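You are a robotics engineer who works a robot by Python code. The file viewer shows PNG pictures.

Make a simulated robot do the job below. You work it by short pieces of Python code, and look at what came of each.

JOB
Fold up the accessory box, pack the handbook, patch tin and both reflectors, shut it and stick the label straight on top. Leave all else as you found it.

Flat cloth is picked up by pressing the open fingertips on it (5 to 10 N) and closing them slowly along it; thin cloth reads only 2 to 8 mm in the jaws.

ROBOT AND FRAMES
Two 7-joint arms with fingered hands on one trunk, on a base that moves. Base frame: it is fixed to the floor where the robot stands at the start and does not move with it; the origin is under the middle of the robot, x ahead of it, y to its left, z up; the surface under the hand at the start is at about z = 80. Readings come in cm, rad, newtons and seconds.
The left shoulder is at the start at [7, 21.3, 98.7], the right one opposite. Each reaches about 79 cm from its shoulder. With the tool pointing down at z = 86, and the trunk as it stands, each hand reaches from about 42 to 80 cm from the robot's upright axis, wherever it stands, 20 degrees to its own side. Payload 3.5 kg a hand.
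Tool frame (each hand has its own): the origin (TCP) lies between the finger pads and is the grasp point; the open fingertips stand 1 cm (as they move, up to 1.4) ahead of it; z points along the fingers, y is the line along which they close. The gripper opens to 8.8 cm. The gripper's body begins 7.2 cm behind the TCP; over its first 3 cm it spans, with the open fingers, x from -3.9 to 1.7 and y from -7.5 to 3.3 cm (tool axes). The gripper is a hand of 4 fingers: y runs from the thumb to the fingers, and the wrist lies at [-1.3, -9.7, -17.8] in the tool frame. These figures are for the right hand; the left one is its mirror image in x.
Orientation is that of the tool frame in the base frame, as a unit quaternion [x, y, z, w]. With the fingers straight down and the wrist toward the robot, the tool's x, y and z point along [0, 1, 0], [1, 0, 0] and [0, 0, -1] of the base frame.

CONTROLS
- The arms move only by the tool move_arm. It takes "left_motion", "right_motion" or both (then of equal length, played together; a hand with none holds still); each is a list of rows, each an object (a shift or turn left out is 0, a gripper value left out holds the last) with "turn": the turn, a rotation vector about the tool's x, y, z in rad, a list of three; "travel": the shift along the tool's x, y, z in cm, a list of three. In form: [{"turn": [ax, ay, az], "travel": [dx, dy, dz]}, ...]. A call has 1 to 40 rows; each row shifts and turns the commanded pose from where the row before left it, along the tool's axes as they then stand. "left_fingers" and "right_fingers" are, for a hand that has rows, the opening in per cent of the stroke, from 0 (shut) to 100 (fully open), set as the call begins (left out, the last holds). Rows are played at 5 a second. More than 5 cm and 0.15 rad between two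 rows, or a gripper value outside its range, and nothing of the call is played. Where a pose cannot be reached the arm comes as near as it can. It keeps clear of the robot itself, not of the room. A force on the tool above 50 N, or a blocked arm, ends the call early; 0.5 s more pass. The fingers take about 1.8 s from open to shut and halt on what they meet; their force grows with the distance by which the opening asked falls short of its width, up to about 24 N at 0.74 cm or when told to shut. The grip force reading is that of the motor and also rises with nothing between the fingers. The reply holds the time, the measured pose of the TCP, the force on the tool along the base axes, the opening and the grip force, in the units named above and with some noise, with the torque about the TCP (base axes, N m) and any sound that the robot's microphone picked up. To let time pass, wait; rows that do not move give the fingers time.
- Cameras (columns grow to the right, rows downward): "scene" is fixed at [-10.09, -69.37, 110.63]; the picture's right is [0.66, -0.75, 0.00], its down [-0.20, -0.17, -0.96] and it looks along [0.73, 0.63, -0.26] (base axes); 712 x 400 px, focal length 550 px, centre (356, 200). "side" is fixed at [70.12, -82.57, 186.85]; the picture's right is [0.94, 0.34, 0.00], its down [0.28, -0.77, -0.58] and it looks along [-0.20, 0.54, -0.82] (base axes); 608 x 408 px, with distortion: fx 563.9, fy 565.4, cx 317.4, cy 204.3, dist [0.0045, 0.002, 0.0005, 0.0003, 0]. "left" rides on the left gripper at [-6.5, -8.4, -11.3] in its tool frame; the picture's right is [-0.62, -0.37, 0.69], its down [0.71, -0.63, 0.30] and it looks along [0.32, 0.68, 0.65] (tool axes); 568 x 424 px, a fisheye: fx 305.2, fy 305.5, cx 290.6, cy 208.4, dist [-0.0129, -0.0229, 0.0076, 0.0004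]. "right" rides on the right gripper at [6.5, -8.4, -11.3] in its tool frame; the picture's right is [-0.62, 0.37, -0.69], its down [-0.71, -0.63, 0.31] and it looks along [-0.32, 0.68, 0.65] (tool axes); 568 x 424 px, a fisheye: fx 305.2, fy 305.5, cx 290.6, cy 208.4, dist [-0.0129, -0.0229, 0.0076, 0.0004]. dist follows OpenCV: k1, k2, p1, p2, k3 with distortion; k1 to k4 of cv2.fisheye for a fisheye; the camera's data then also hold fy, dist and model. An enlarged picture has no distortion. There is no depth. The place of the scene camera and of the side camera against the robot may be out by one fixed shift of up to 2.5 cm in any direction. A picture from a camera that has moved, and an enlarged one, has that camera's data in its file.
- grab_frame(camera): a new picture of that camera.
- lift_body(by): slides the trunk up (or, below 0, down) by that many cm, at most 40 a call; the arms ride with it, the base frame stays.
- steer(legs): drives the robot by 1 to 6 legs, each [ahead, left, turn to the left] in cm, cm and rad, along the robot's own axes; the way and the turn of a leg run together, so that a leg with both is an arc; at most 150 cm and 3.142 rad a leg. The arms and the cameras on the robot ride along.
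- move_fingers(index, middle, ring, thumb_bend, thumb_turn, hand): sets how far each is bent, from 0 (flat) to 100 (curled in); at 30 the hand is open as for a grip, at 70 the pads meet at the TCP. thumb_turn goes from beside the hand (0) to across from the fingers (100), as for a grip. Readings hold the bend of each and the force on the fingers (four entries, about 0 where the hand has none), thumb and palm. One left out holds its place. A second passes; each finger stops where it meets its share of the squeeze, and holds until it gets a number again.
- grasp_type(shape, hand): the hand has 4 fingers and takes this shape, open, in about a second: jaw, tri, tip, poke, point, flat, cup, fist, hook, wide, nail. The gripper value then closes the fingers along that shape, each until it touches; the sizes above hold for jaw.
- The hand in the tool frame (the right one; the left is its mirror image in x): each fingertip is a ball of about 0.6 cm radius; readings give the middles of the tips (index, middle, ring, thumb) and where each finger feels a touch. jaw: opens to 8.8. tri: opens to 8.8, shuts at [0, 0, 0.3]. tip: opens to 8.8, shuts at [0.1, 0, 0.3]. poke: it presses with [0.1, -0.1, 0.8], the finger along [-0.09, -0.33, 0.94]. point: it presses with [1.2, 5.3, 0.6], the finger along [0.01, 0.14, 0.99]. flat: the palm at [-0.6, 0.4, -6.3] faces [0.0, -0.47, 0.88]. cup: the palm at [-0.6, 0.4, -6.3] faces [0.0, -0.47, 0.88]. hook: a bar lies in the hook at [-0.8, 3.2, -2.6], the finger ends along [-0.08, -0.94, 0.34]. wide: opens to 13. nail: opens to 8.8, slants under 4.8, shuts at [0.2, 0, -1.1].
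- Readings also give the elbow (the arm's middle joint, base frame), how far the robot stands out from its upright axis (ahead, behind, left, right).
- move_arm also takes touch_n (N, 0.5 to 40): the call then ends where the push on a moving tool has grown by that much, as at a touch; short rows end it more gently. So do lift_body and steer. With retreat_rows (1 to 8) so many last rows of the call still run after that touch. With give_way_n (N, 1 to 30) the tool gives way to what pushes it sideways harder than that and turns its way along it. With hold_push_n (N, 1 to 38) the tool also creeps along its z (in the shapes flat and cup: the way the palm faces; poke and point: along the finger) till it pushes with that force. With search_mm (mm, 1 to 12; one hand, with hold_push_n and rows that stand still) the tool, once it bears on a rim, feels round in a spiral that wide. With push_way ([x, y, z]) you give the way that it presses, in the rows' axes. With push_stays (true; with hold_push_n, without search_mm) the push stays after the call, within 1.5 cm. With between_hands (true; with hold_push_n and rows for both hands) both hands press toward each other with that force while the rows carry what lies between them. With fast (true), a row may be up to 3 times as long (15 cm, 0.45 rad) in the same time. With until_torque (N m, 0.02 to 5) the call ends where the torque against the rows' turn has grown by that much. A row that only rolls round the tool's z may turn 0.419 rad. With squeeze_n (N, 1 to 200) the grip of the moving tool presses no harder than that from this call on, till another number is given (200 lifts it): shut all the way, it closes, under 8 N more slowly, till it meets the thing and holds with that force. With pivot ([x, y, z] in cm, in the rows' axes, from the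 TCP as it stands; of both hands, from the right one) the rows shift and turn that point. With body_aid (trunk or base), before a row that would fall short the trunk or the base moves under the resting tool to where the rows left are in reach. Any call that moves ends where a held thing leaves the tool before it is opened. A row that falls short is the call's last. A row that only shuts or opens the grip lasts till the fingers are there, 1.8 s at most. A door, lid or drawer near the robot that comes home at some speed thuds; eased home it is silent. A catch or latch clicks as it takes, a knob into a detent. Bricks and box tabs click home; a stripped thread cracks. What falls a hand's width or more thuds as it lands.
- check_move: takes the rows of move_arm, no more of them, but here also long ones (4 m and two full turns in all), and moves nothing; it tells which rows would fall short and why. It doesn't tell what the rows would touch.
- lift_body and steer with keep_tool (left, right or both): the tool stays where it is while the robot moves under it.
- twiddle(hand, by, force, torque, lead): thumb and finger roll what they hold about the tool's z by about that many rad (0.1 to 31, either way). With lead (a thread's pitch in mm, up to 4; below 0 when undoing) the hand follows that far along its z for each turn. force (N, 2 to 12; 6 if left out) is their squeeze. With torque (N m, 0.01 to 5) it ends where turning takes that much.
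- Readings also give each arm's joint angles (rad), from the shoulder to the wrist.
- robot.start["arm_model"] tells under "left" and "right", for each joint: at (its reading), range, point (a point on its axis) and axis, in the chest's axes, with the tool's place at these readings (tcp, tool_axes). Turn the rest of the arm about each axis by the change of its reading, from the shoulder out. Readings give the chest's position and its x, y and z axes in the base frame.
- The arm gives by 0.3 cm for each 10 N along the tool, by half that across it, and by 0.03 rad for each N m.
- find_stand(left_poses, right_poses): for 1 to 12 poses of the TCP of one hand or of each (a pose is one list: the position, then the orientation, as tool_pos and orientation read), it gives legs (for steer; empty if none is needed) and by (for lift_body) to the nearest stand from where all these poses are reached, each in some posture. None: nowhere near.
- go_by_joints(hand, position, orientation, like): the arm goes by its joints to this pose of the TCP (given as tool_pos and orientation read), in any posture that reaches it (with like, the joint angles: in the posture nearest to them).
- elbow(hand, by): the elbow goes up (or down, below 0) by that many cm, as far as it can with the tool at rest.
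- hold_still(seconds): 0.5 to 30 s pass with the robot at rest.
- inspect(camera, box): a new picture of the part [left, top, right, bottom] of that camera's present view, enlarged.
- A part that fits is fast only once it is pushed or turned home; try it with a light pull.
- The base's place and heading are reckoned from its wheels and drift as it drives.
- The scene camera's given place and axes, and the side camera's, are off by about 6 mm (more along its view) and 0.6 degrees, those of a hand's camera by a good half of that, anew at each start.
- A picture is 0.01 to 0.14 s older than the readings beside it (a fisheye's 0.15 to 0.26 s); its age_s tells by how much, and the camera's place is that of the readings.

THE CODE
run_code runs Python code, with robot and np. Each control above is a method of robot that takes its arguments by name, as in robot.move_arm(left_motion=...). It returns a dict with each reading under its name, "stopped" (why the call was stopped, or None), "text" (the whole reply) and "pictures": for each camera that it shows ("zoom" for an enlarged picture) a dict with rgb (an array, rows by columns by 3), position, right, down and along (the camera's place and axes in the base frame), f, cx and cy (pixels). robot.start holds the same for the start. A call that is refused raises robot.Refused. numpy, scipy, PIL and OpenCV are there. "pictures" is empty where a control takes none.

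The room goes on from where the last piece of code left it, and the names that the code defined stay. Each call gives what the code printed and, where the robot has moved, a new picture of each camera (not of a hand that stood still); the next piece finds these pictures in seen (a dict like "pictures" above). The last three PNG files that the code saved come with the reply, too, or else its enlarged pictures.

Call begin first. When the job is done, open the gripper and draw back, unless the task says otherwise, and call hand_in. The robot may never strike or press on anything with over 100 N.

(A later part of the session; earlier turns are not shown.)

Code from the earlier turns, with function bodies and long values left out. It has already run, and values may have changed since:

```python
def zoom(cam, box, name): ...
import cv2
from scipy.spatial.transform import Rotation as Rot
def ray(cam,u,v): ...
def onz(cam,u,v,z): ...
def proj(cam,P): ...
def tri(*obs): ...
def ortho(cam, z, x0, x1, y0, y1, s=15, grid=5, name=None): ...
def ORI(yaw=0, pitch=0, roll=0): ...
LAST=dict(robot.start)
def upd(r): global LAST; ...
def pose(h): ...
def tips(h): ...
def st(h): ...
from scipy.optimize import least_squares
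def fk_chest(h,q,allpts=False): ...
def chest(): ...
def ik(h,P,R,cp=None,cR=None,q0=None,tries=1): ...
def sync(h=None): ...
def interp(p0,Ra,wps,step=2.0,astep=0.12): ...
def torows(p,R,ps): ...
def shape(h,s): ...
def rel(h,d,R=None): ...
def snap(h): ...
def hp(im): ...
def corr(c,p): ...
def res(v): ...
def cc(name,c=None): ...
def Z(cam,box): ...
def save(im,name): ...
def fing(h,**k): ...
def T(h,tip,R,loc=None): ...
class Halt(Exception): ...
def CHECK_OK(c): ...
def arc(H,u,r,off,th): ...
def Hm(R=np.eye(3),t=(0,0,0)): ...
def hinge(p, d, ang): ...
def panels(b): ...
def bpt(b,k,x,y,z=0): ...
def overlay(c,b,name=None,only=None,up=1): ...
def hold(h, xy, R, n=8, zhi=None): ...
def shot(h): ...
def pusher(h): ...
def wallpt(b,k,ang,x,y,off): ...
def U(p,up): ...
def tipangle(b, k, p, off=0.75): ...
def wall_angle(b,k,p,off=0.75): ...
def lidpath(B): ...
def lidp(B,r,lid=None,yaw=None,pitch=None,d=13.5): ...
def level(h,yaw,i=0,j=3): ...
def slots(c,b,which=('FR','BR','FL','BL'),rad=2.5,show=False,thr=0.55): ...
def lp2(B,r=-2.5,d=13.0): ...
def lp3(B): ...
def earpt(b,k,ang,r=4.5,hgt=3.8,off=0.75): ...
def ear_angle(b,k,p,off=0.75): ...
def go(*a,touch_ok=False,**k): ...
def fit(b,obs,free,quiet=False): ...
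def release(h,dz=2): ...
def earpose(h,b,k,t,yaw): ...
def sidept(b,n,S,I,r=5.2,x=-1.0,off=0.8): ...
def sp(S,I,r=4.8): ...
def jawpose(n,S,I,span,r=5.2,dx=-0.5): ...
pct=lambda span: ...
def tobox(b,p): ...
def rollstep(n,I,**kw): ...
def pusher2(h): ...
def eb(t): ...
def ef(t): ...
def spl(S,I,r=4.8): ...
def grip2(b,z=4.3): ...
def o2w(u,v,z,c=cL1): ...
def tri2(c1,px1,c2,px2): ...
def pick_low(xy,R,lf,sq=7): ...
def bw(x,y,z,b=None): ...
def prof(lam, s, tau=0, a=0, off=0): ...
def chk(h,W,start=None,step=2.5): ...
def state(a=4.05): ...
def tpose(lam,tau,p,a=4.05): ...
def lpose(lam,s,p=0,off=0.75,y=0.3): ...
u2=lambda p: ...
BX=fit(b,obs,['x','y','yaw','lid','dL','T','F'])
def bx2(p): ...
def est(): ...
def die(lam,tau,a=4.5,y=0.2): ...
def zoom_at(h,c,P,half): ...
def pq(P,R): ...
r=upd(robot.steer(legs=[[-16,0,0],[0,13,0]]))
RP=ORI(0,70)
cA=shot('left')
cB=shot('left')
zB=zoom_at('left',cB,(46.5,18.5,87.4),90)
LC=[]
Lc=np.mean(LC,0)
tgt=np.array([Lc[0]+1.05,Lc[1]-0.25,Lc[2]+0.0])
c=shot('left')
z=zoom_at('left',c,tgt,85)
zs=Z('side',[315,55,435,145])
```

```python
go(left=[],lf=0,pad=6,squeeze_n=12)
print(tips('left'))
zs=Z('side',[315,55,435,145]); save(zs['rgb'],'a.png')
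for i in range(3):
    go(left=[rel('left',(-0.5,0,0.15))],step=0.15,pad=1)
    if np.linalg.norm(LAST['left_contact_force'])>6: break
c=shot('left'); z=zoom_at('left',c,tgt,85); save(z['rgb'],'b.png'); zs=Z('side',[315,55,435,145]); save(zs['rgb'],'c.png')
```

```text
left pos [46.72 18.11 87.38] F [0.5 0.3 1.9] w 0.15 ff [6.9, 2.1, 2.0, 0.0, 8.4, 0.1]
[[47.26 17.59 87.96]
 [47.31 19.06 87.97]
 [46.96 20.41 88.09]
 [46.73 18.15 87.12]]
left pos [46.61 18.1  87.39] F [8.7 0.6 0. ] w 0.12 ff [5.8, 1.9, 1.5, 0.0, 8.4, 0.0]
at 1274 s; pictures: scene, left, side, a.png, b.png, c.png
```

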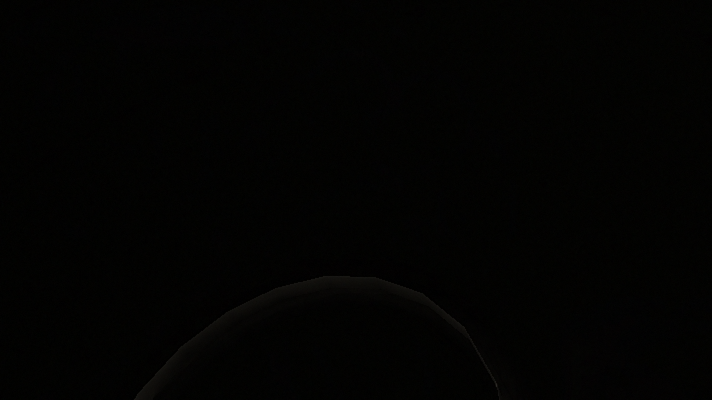

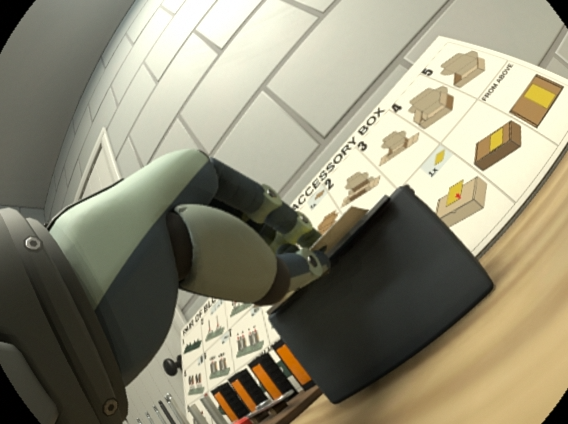

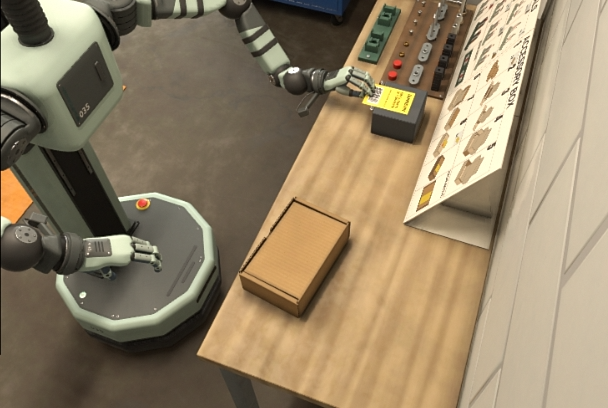

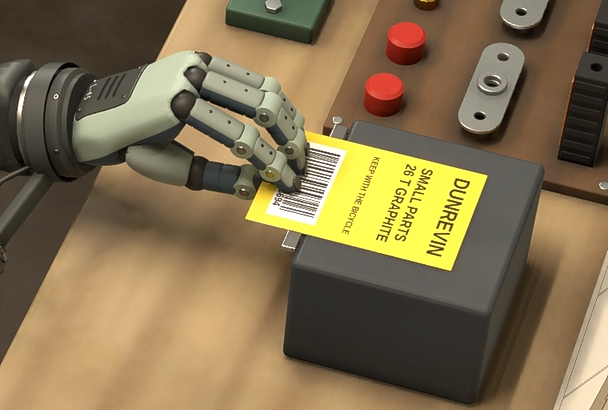

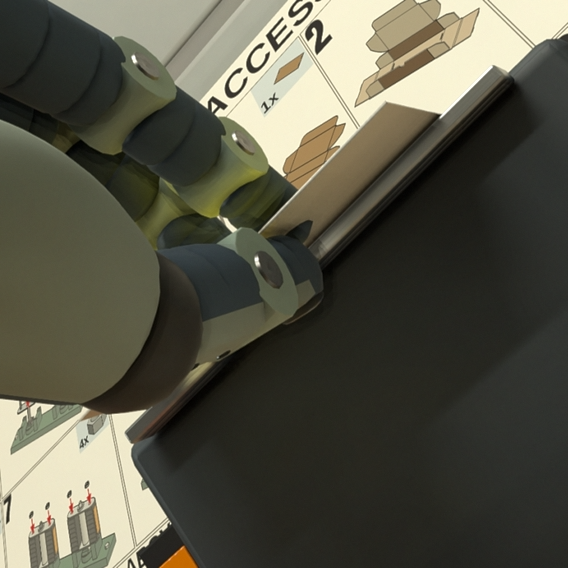

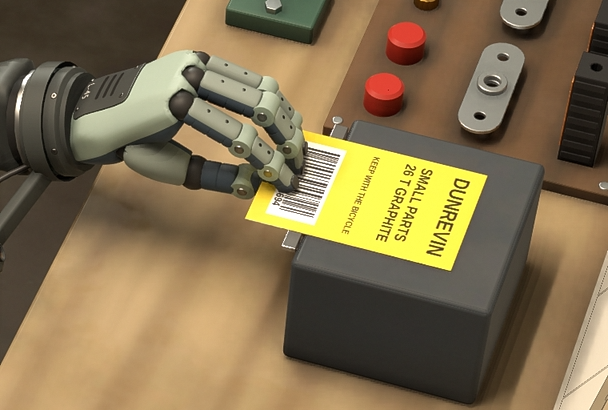

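```python
go(left=[rel('left',(0.35,0,0))],step=0.15,pad=2,okstop=True)
for i in range(8):
    r=go(left=[rel('left',(0,0,0.2))],step=0.1,pad=1,okstop=True)
    if r['stopped'] or np.linalg.norm(LAST['left_contact_force'])>8: break
c=shot('left'); z=zoom_at('left',c,tgt,110); save(z['rgb'],'b.png'); zs=Z('side',[315,55,435,145]); save(zs['rgb'],'c.png')
```

```text
left pos [46.66 18.13 87.44] F [2.7 0.9 0.5] w 0.0 ff [6.7, 1.7, 1.3, 0.0, 8.8, 0.0]
left pos [46.55 18.19 87.64] F [ 0.   0.2 -0.4] w 0.0 ff [6.8, 1.5, 1.2, 0.0, 9.3, 0.0]
left pos [46.62 18.27 87.88] F [-0.7 -0.7  1.3] w 0.0 ff [6.5, 1.9, 1.1, 0.0, 9.2, 0.0]
left pos [46.68 18.27 87.8 ] F [0.4 0.6 0.1] w 0.0 ff [6.3, 1.9, 1.1, 0.1, 9.2, 0.0]
left pos [46.62 18.25 88.18] F [-0.3 -0.1  0.7] w 0.0 ff [6.3, 1.9, 1.0, 0.0, 8.9, 0.0]
left pos [46.78 18.09 88.47] F [-0.4  0.1  0.2] w 0.0 ff [7.0, 2.2, 1.1, 0.1, 10.0, 0.0]
left pos [46.57 18.22 88.55] F [0.3 0.2 1.2] w 0.0 ff [7.0, 2.1, 1.1, 0.0, 10.1, 0.0]
left pos [46.65 18.14 88.63] F [-0.8  0.4  1.2] w 0.0 ff [6.7, 1.8, 1.3, 0.0, 9.5, 0.0]
left pos [46.63 18.06 88.91] F [0. 0. 0.] w 0.0 ff [6.7, 1.7, 1.2, 0.0, 9.3, 0.0]
at 1281 s; pictures: scene, left, side, b.png, c.png
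```

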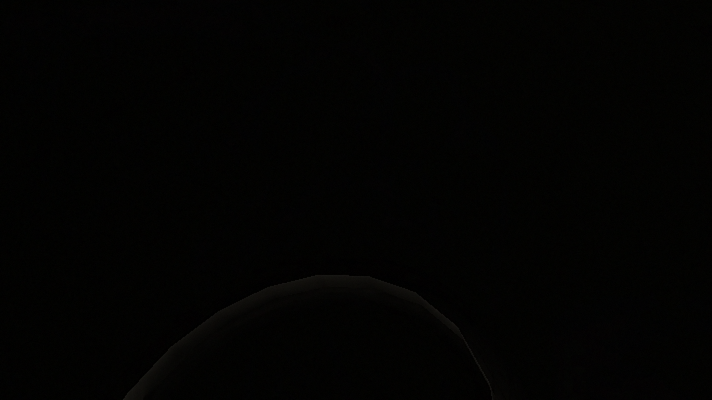

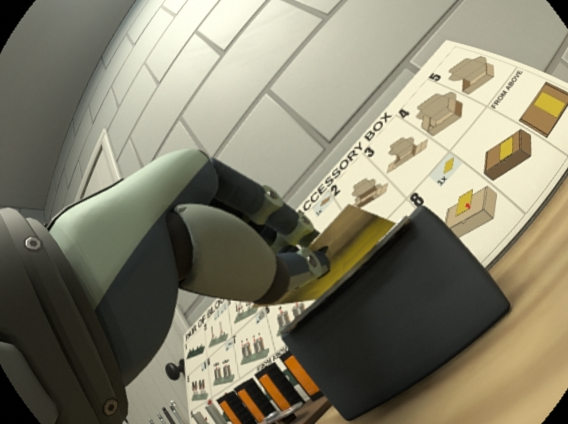

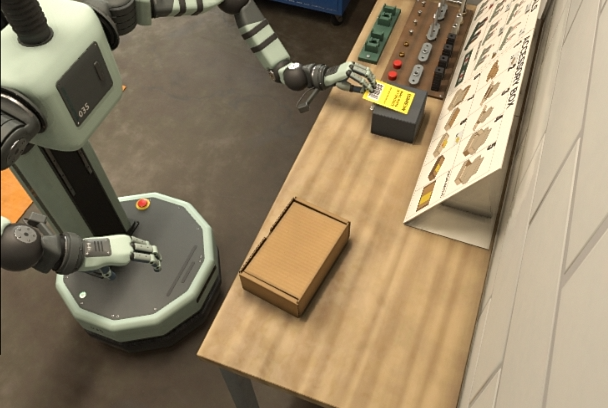

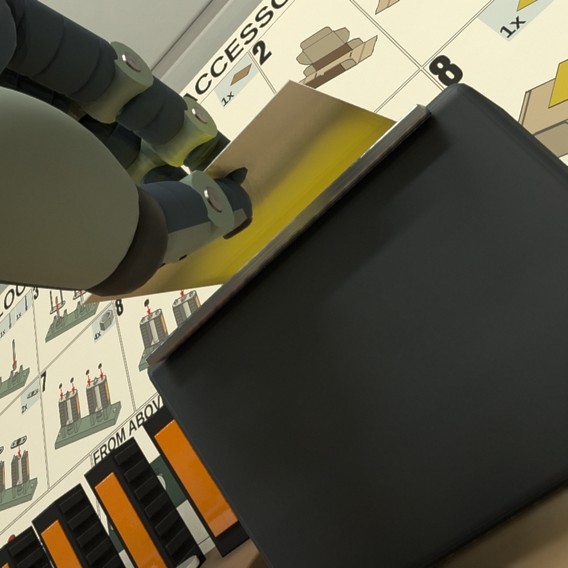

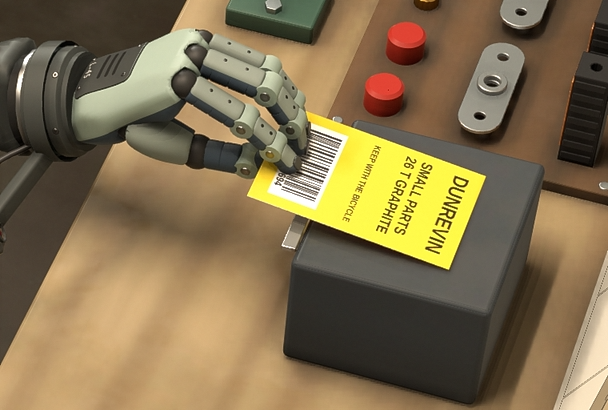

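```python
go(left=[rel('left',(0,0,2.5))],step=0.25,pad=1)
go(left=[rel('left',(-2,0,3.5))],step=0.5,pad=4)
c=shot('left'); save(cv2.resize(c['rgb'],None,fx=2,fy=2,interpolation=cv2.INTER_CUBIC),'a.png'); zs=Z('side',[315,35,435,135]); save(zs['rgb'],'c.png')
```

```text
left pos [46.55 18.18 91.46] F [ 0.  -0.7  0.5] w 0.0 ff [6.7, 1.3, 1.2, 0.0, 9.0, 0.0]
left pos [44.51 18.15 94.81] F [-0.4  0.3  0.5] w 0.09 ff [6.9, 1.5, 1.0, 0.0, 9.4, 0.0]
at 1287 s; pictures: scene, left, side, a.png, c.png
```

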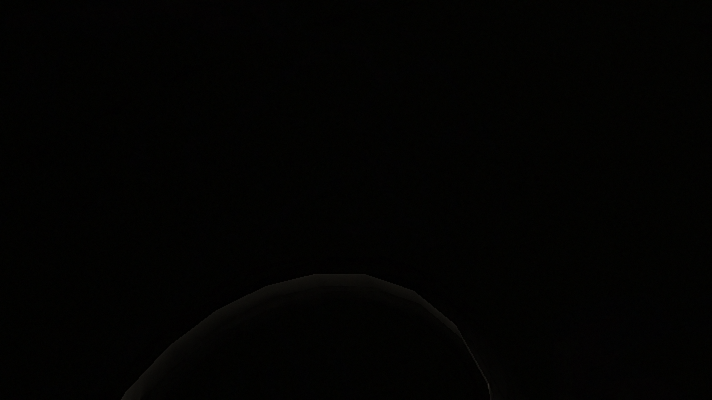

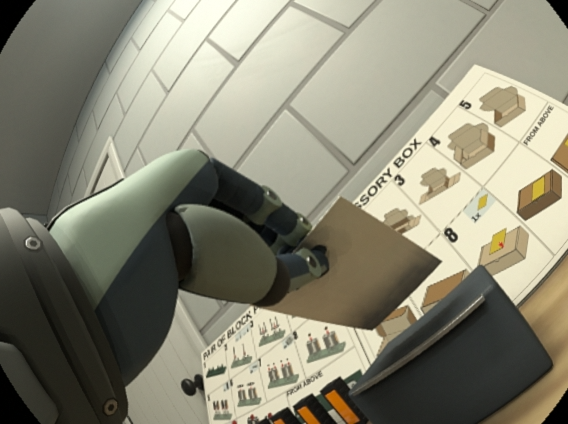

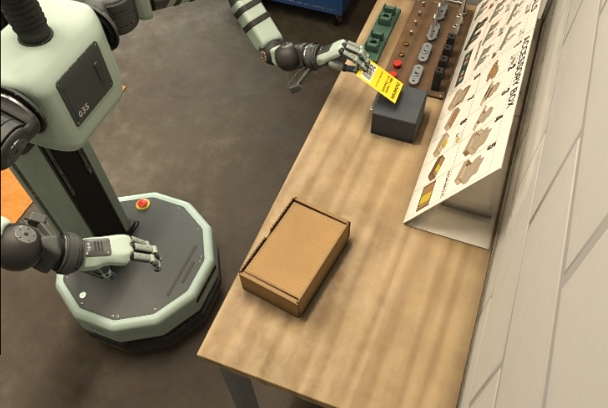

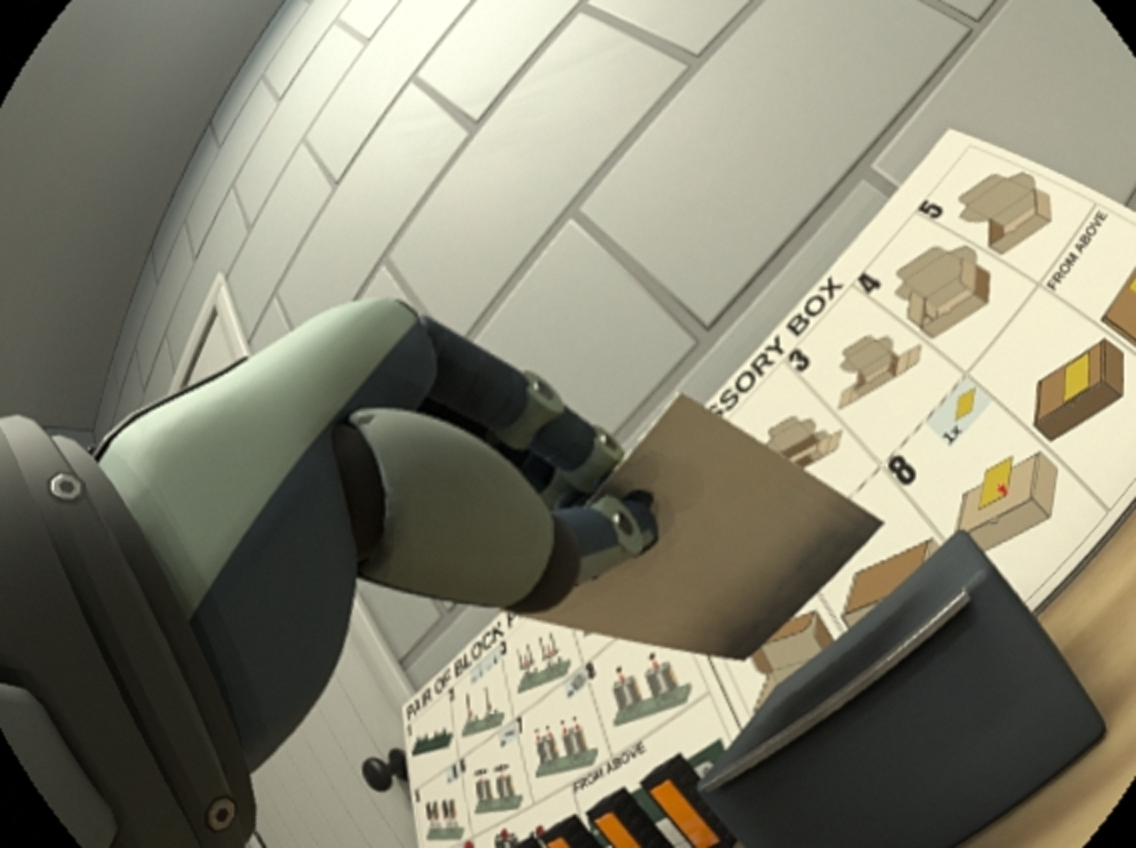

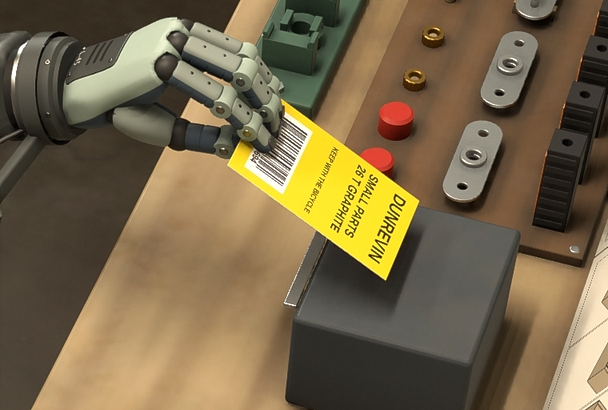

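```python
LW,LL=7.65,11.55
LCn={'nr':(-LL/2,-LW/2,0),'nl':(-LL/2,LW/2,0),'fr':(LL/2,-LW/2,0),'fl':(LL/2,LW/2,0)}
def fitlab(obs,x0):
    def f(v):
        R=Rot.from_euler('ZYX',v[3:],degrees=True).as_matrix(); out=[]
        for c,k,uv in obs:
            P=v[:3]+R@np.array(LCn[k]); o,w=ray(c,*uv); d=P-o; e=np.cross(d,w)
            out.append(e/(0.03+0.002*np.linalg.norm(d) if np.linalg.norm(d)<60 else 0.2))
        return np.concatenate(out)
    s=least_squares(f,x0); print('label',s.x.round(2),'res',np.round(np.linalg.norm(s.fun.reshape(-1,3),axis=1),1)); return s.x
v=fitlab([(c,'nr',u2((682,393))),(c,'fr',u2((882,522))),(c,'fl',u2((744,659))),(zs,'nr',(227,166)),(zs,'fr',(386,279)),(zs,'fl',(418,202))],np.array([49,18.5,92,0,30,0.]))
Pp,Rp_=pose('left'); RLab=Rp_.T@Rot.from_euler('ZYX',v[3:],degrees=True).as_matrix(); PLab=Rp_.T@(v[:3]-Pp); print(PLab,RLab.round(3))
go(left=[((38,14,97),RP)],step=1,quiet=True)
r=upd(robot.steer(legs=[[-1.5,-20,0]])); upd(robot.hold_still(seconds=0.7)); sync(); print(LAST['robot x, y, heading'],r['stopped'],pose('left')[0],pose('right')[0])
```

```text
label [48.96 18.55 92.59 -1.28 27.63 -4.52] res [0.1 0.4 0.4 0.2 0.5 0.4]
[ 0.4  -0.55  4.94] [[-0.02  1.    0.07]
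 [-0.13 -0.07  0.99]
 [ 0.99  0.01  0.13]]
[-20.97, -35.76, 0.01] None [36.9  -5.59 96.97] [ 22.73 -69.06 100.03]
at 1292 s; pictures: scene, right, left, side
```

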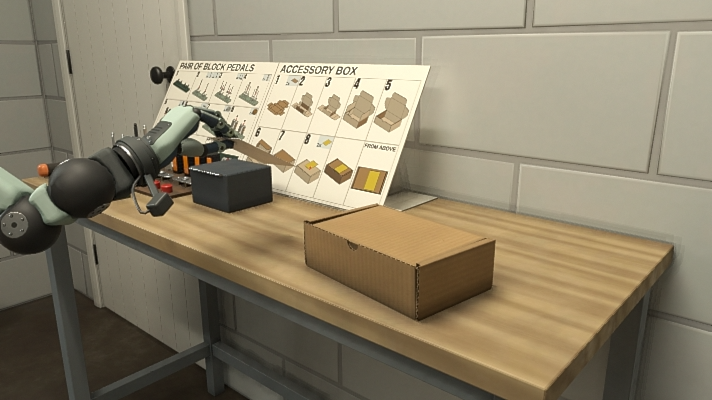

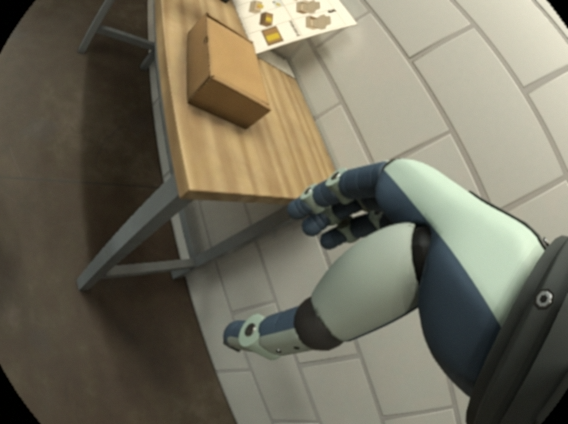

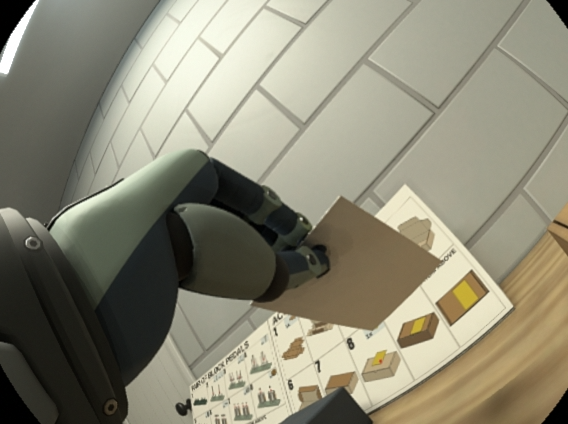

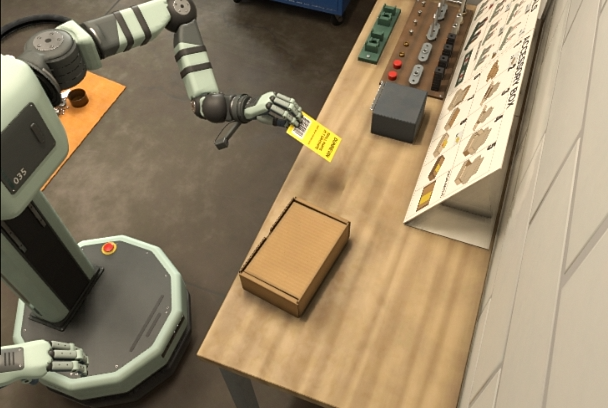

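```python
RQ=ORI(48,25)
pusher('right'); sync('right')
go(right=[T('right',(47,-45,97),ORI(45,15))],pad=4)
print(LAST['right_joint angles'])
cr=shot('right'); zs=Z('side',[225,185,365,325]); zn=Z('scene',[290,190,510,330])
b=dict(BX,x=45.7,y=-28.6,yaw=-9.5,lid=93,T=90,dL=90,dR=90,F=87)
ON=['F','lid','SL','SR','B']
overlay(cr,b,'a.png',up=2,only=ON); overlay(zs,b,'b.png',only=ON); overlay(zn,b,'c.png',only=ON)
```

```text
[[0.6, 4.98, 0.2], [-0.81, -0.58, -4.78], [-2.15, -0.75, -5.28], [1.87, 3.0, -2.97]] [29.0, 100.0, 100.0, 100.0, 83.0]
right pos [ 44.23 -48.78  96.02] F [-0.5 -0.5  1.1] w 2.49 ff [0.0, 0.0, 0.1, 0.0, 0.1, 0.1]
[2.054, 0.644, 0.995, 1.386, 0.393, -0.333, -1.283]
at 1299 s; pictures: scene, right, side, a.png, b.png, c.png
```

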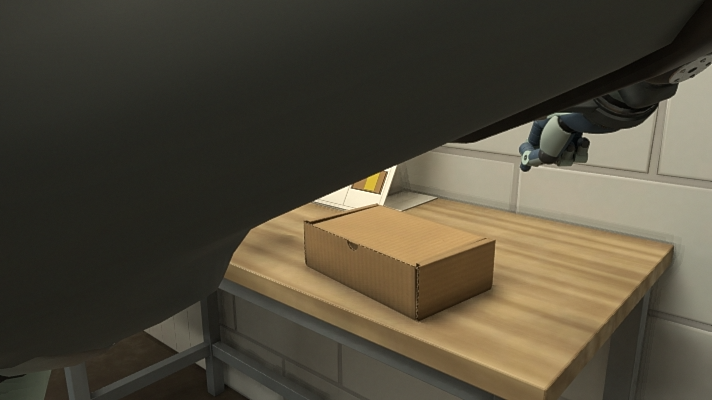

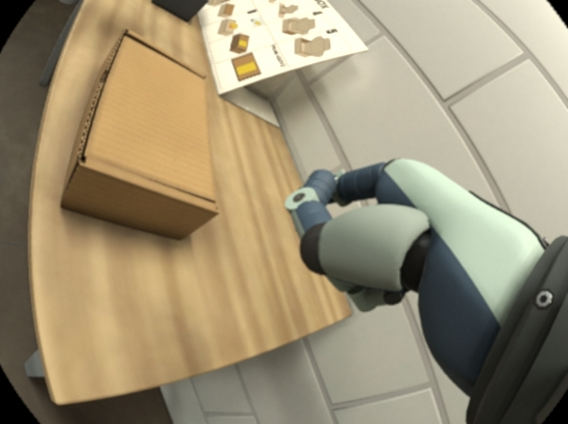

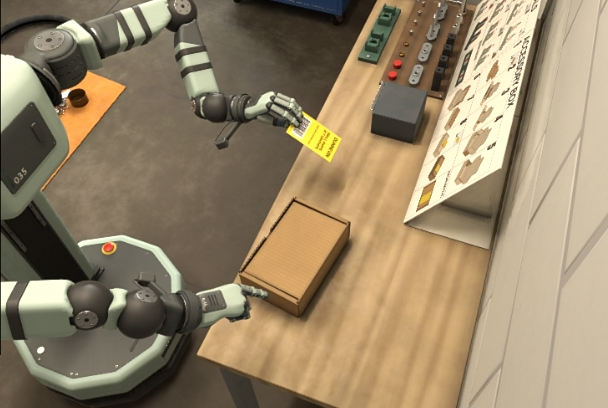

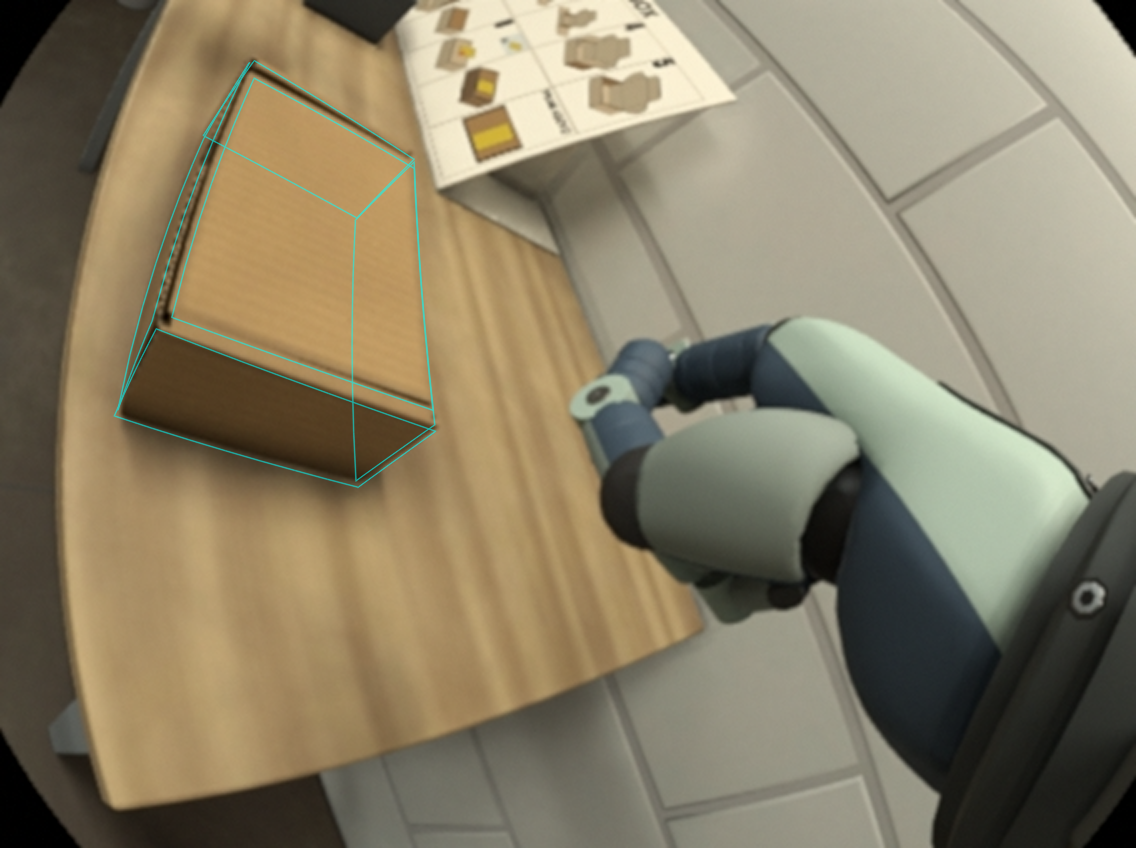

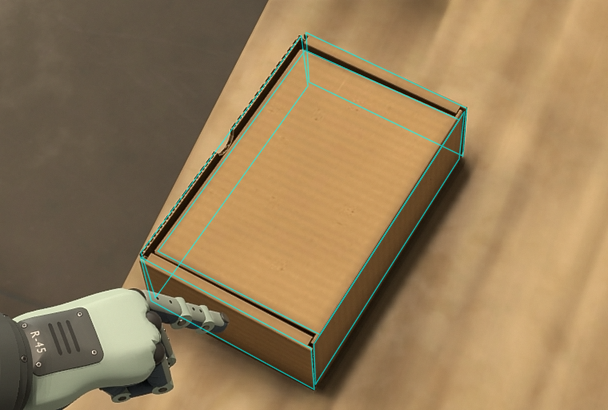

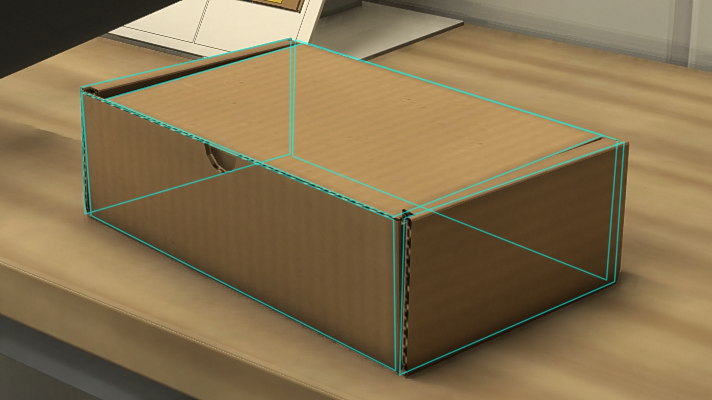

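```python
BX=b
print(BX, PLab, RLab, LW, LL, LCn)
print(pose('left'),pose('right'))
```

```text
{'x': 45.7, 'y': -28.6, 'yaw': -9.5, 'F': 87, 'B': 89, 'lid': 93, 'dR': 90, 'eFR': 90, 'eBR': 90, 'SR': 90, 'IR': 180, 'eBL': 90, 'eFL': 90, 'SL': 90, 'IL': 180, 'dL': 90, 'T': 90} [ 0.4  -0.55  4.94] [[-0.02  1.    0.07]
 [-0.13 -0.07  0.99]
 [ 0.99  0.01  0.13]] 7.65 11.55 {'nr': (-5.775, -3.825, 0), 'nl': (-5.775, 3.825, 0), 'fr': (5.775, -3.825, 0), 'fl': (5.775, 3.825, 0)}
(array([36.93, -5.6 , 96.93]), array([[ 0.  ,  0.34,  0.94],
       [ 1.  , -0.  , -0.  ],
       [ 0.  ,  0.94, -0.34]])) (array([ 44.23, -48.78,  96.02]), array([[-0.71,  0.68,  0.18],
       [ 0.71,  0.68,  0.19],
       [ 0.01,  0.26, -0.97]]))
at 1299 s; pictures: none, as the robot has not moved
```

```python
cs=shot('side'); cc=shot('scene'); cl=shot('left'); cr=shot('right')
save(cs['rgb'],'a.png'); save(cc['rgb'],'b.png'); save(np.hstack([cl['rgb'],cr['rgb']]),'c.png')
print(LAST['left_fingertips'],LAST['left_opening'] if 'left_opening' in LAST else [k for k in LAST])
```

```text
[[-0.56, 0.64, 0.35], [0.93, 0.72, 0.3], [2.35, 0.68, -0.01], [0.02, -0.15, 0.18]] ['stopped', 'text', 'time_s', 'left_tool_pos', 'left_orientation', 'left_contact_force', 'left_ft_torque', 'left_width', 'left_finger_force', 'left_shape', 'left_bend', 'left_finger forces', 'left_fingertips', 'left_joint angles', 'left_elbow', 'right_tool_pos', 'right_orientation', 'right_contact_force', 'right_ft_torque', 'right_width', 'right_finger_force', 'right_shape', 'right_bend', 'right_finger forces', 'right_fingertips', 'right_joint angles', 'right_elbow', 'trunk travel left (down, up)', 'robot x, y, heading', 'stands out', 'chest position', 'chest axes', 'pictures', 'arm_model', 'left_mean force', 'right_mean force', "right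 joints allow a turn about the tool's z of", 'right_touch', 'stopped in row 13 (right hand)', 'taken', "left joints allow a turn about the tool's z of", 'left_touch', 'stopped in row 13 (left hand)', 'left_still pressing with', 'stopped in row 14 (left hand)', 'stopped in row 2 (left hand)', 'right hand out of reach, approached as far as the arm can', 'stopped in row 3 (left hand)', 'stopped in row 12 (left hand)', 'stopped in row 11 (right hand)', 'stopped in row 7 (right hand)', 'stopped in row 4 (left hand)', 'stopped in row 10 (left hand)', 'stopped in row 8 (left hand)', 'stopped in row 4 (right hand)', 'heard', 'stopped in row 8 (right hand)', 'right_still pressing with', 'stopped in row 9 (left hand)', 'stopped in row 7 (left hand)']
at 1299 s; pictures: a.png, b.png, c.png
```

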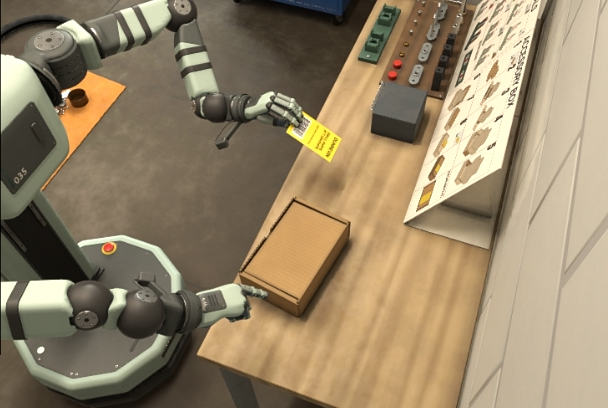

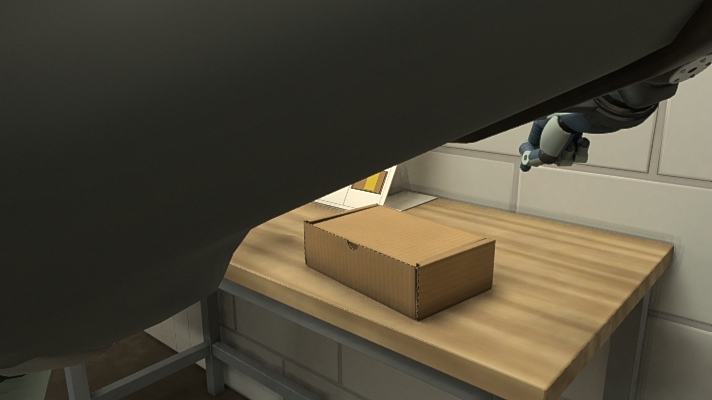

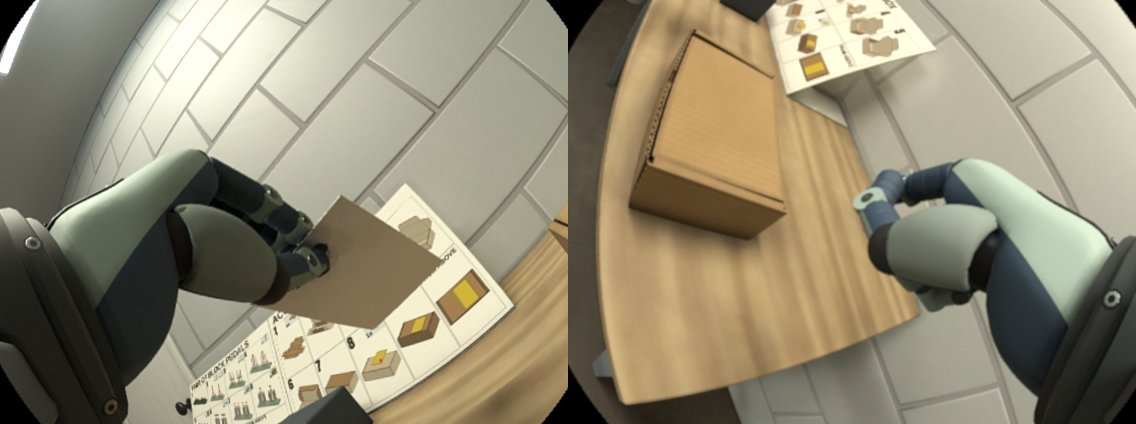

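```python
z1=Z('side',[405,130,505,220]); save(z1['rgb'],'a.png')
z2=Z('left',[360,230,520,390]); save(z2['rgb'],'b.png')
z3=Z('side',[270,90,360,180]); save(z3['rgb'],'c.png')
print(LAST['left_width'],LAST['left_finger forces'],LAST['left_bend'],LAST['left_touch'])
```

```text
0.01 [6.5, 0.8, 1.3, 0.1, 8.6, 0.1] [70.0, 69.0, 70.0, 72.0, 100.0] [[-0.63, 0.31, 0.24], [0.94, 0.13, 0.2], [2.35, 0.2, -0.11], [-0.01, 0.2, 0.21]]
at 1299 s; pictures: a.png, b.png, c.png
```

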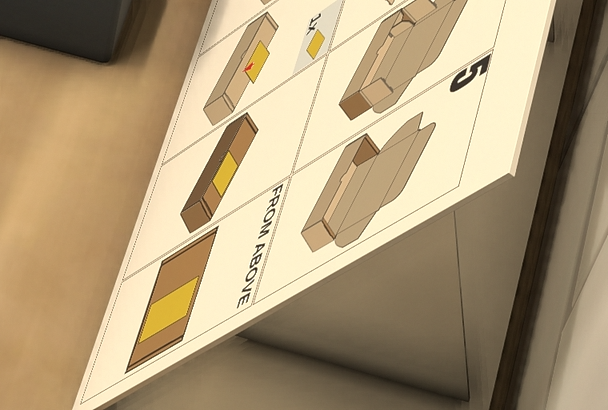

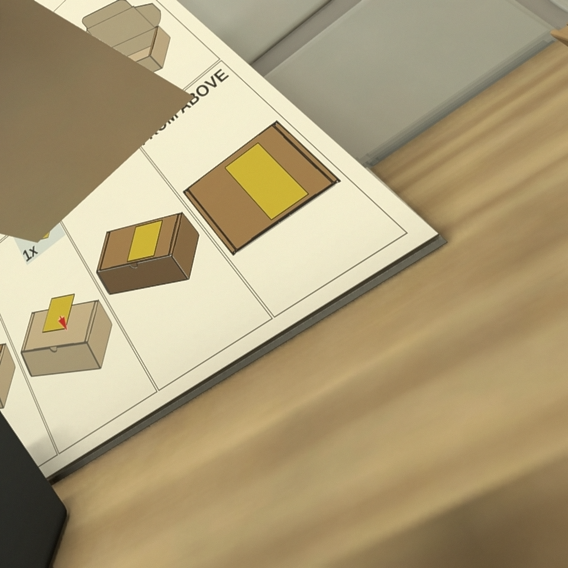

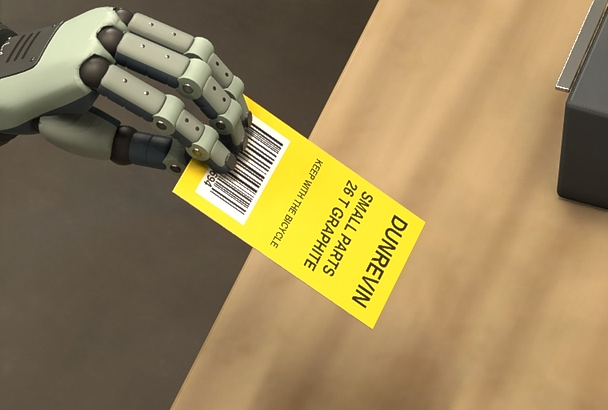

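```python
from scipy.spatial.transform import Rotation as Rot
def labR(yaw,pitch,roll=0): return Rot.from_euler('ZYX',[yaw,pitch,roll],degrees=True).as_matrix()
def handfor(far,Rl,PL=None,RL=None):
    PL=PLab if PL is None else PL; RL=RLab if RL is None else RL
    Rh=Rl@RL.T; loc=PL+RL@np.array([5.775,0,0]); return (np.array(far,float)-Rh@loc,Rh)
FAR=bw(5.85,-1.95,6.87); print(FAR)
Rl=labR(BX['yaw'],27.6,0)
W1=handfor(FAR+[0,0,5],Rl); W2=handfor(FAR+[0,0,2],Rl); W3=handfor(FAR,Rl)
print(W1,W3)
sync('left'); sync('right')
W4=(W3[0]+[0.8,0,-2.3],W3[1])
print(chk('left',[W1,W2,W3,W4]))
r=go(left=[W1,W2],step=1.5)
print(pose('left'))
```

```text
[ 51.15 -31.49  86.87]
(array([ 41.62, -30.39,  96.73]), array([[ 0.18,  0.33,  0.93],
       [ 0.98, -0.12, -0.14],
       [ 0.07,  0.94, -0.34]])) (array([ 41.62, -30.39,  91.73]), array([[ 0.18,  0.33,  0.93],
       [ 0.98, -0.12, -0.14],
       [ 0.07,  0.94, -0.34]]))
('every row is in reach\nleft fingertips at the last pose, as now bent (base frame): [[42.9, -31.1, 89.9], [43.2, -29.7, 90.1], [43.1, -28.3, 90.2], [42.5, -30.5, 89.3]]', 15)
left pos [ 41.7  -30.5   93.76] F [ 0.3  0.  -0.8] w 0.01 ff [6.2, 0.8, 1.1, 0.0, 8.3, 0.0]
(array([ 41.7 , -30.5 ,  93.76]), array([[ 0.17,  0.33,  0.93],
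       [ 0.98, -0.12, -0.14],
       [ 0.07,  0.94, -0.34]]))
at 1303 s; pictures: scene, left, side
```

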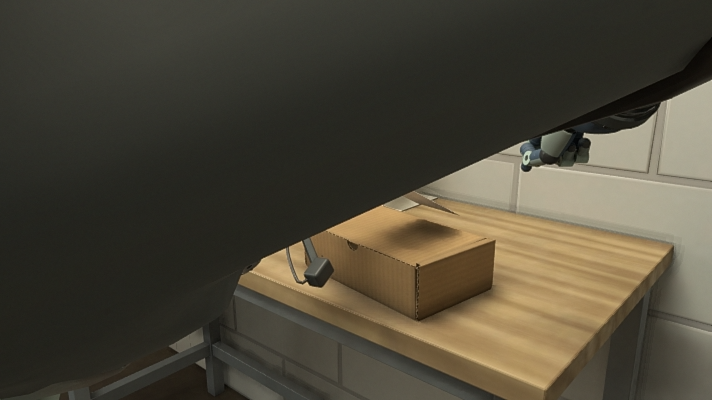

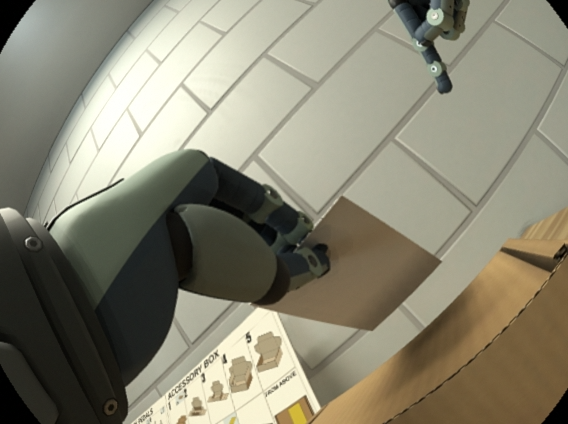

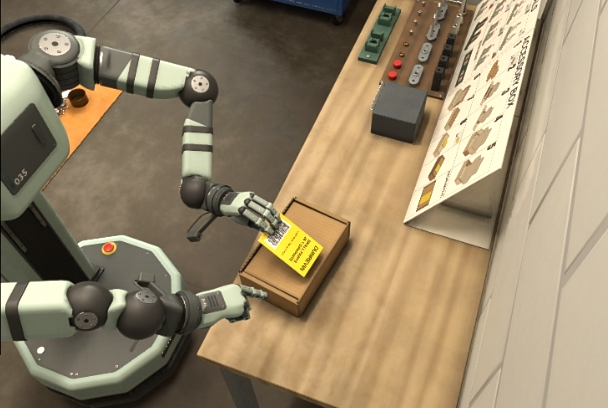

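```python
def labpts(P,R): return {k:P+R@np.array(v) for k,v in LCn.items()}
def drawlab(im,c,P,R,col=(255,0,255),up=1):
    q=labpts(P,R); pl=[q[k] for k in ('nr','nl','fl','fr','nr')]
    W=np.concatenate([np.linspace(pl[i],pl[i+1],8) for i in range(4)])
    uv=(proj(c,W)+0.5)*up-0.5; ov=im.copy()
    cv2.polylines(ov,[np.round(uv*16).astype(np.int32)],False,col,1,cv2.LINE_AA,4)
    return cv2.addWeighted(im,0.4,ov,0.6,0)
p,R=pose('left'); Pl=p+R@PLab; Rl_=R@RLab
zs=Z('side',[235,190,355,320]); cr=shot('right'); zr=zoom_at('right',cr,bw(0,-1.95,8),110)
save(drawlab(overlay(zs,BX,only=ON,up=2),zs,Pl,Rl_,up=2),'a.png')
save(drawlab(overlay(zr,BX,only=ON,up=2),zr,Pl,Rl_,up=2),'b.png')
print(zs['rgb'].shape,zr['rgb'].shape)
```

```text
(410, 608, 3) (568, 568, 3)
at 1303 s; pictures: a.png, b.png
```

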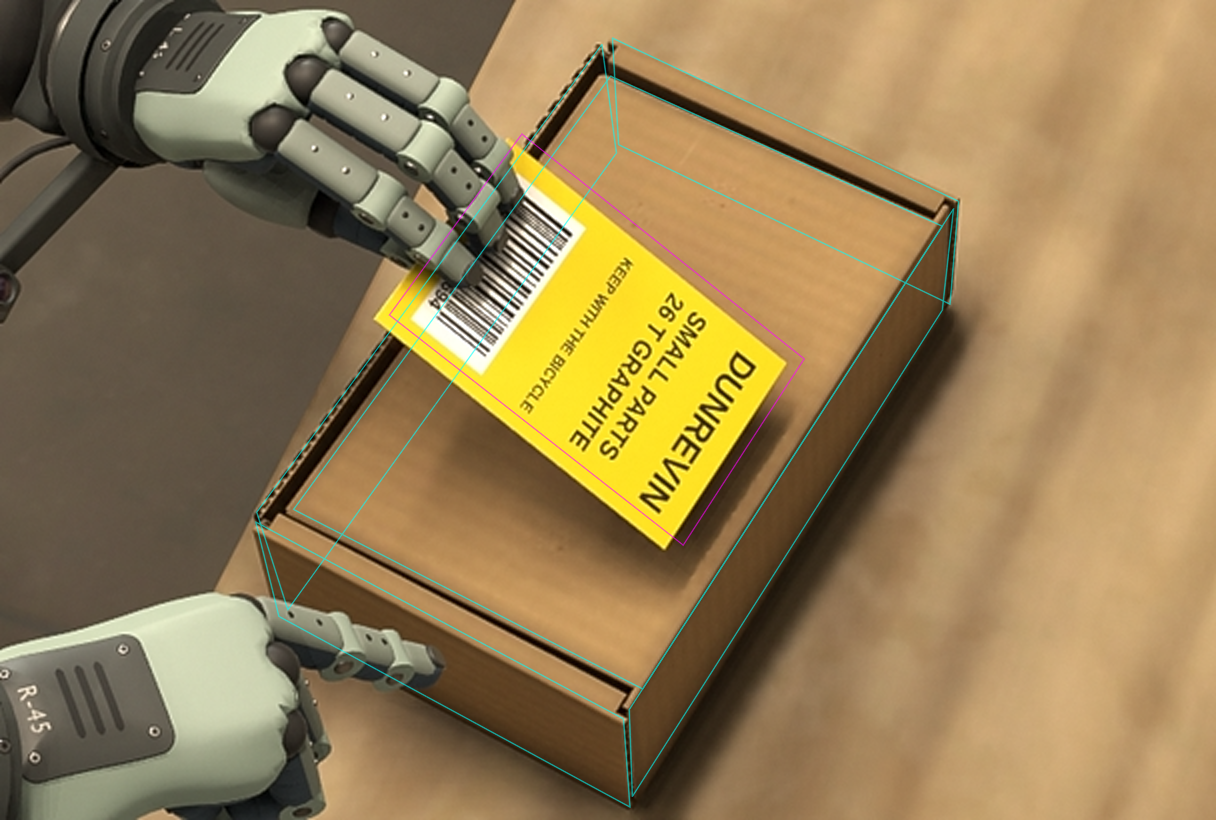

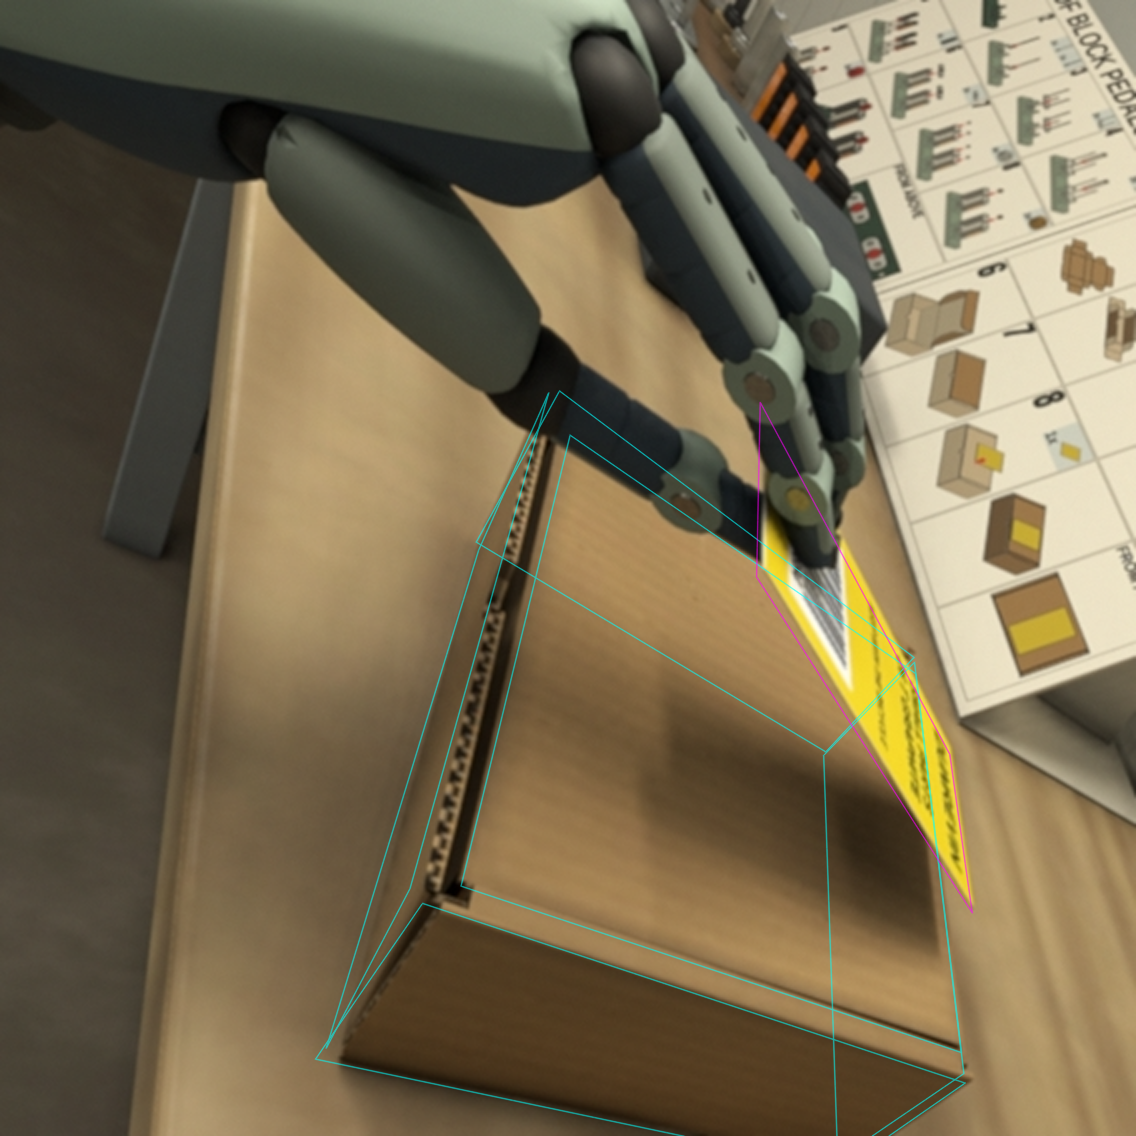

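```python
q=labpts(Pl,Rl_)
obs={'nr':(374,319),'nl':(507,139),'fl':(787,362),'fr':(665,549)}
offs=[]
for k,uv in obs.items():
    P=onz(zs,*u2(uv),q[k][2]); offs.append(q[k]-P); print(k,q[k].round(2),P.round(2),(q[k]-P).round(2), np.round(tobox(BX,P),2))
OFF=np.mean(offs,0); print(OFF)
# box corners in right cam
for nm,uv,z in (('front-right bottom',(340,1060),80.0),):
    P=onz(zr,*u2(uv),z); print(nm,P.round(2),np.round(tobox(BX,P),2))
P=onz(zs,*u2((631,806)),80.0); print('side back-right bottom',np.round(tobox(BX,P),2))
```

```text
nr [ 40.51 -33.69  94.24] [ 40.15 -33.99  94.24] [ 0.36  0.3  -0.  ] [-4.59 -6.23 14.09]
nl [ 41.74 -26.14  94.26] [ 41.4  -26.48  94.26] [0.35 0.34 0.  ] [-4.6   1.38 14.11]
fl [ 51.85 -27.77  88.93] [ 51.4  -28.08  88.93] [0.46 0.31 0.  ] [5.54 1.46 8.78]
fr [ 50.62 -35.32  88.9 ] [ 50.16 -35.65  88.9 ] [0.46 0.33 0.  ] [ 5.57 -6.22  8.75]
[ 0.41  0.32 -0.  ]
front-right bottom [ 37.66 -38.11  80.  ] [ -6.36 -10.7   -0.15]
side back-right bottom [  6.79 -10.8   -0.15]
at 1303 s; pictures: none, as the robot has not moved
```

```python
OFF=np.array([0.4,0.3,0]); FARr=FAR+OFF
W3=handfor(FARr,Rl); Rh=W3[1]
ex=np.array([np.cos(np.radians(BX['yaw'])),np.sin(np.radians(BX['yaw'])),0]); ey=np.array([-ex[1],ex[0],0])
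Lp=10.47
def arc(t): 
    a=np.radians(27.6); t=np.radians(t)
    return (W3[0]-ex*Lp*(np.cos(t)-np.cos(a))+np.array([0,0,Lp*(np.sin(t)-np.sin(a))]),Rh)
r=go(left=[(W3[0]+[0,0,0.8],Rh)],step=0.6)
r=go(left=[W3,arc(25),arc(22),arc(19)],step=0.3,touch_n=4,touch_ok=True)
print(r['stopped'],pose('left')[0],LAST['left_contact_force'])
zs=Z('side',[235,190,355,320]); cr=shot('right'); zr=zoom_at('right',cr,bw(0,-1.95,7),110)
save(overlay(zs,BX,only=ON,up=2),'a.png'); save(cv2.resize(zr['rgb'],None,fx=2,fy=2,interpolation=cv2.INTER_CUBIC),'b.png')
```

```text
left pos [ 42.21 -30.09  92.66] F [0.5 0.3 0.3] w 0.01 ff [6.3, 0.9, 1.3, 0.0, 8.3, 0.0]
left pos [ 41.39 -30.07  90.41] F [0.3 0.5 0. ] w 0.0 ff [6.1, 0.9, 0.9, 0.1, 7.9, 0.0]
None [ 41.39 -30.07  90.41] [0.3, 0.5, 0.0]
at 1306 s; pictures: scene, left, side, a.png, b.png
```

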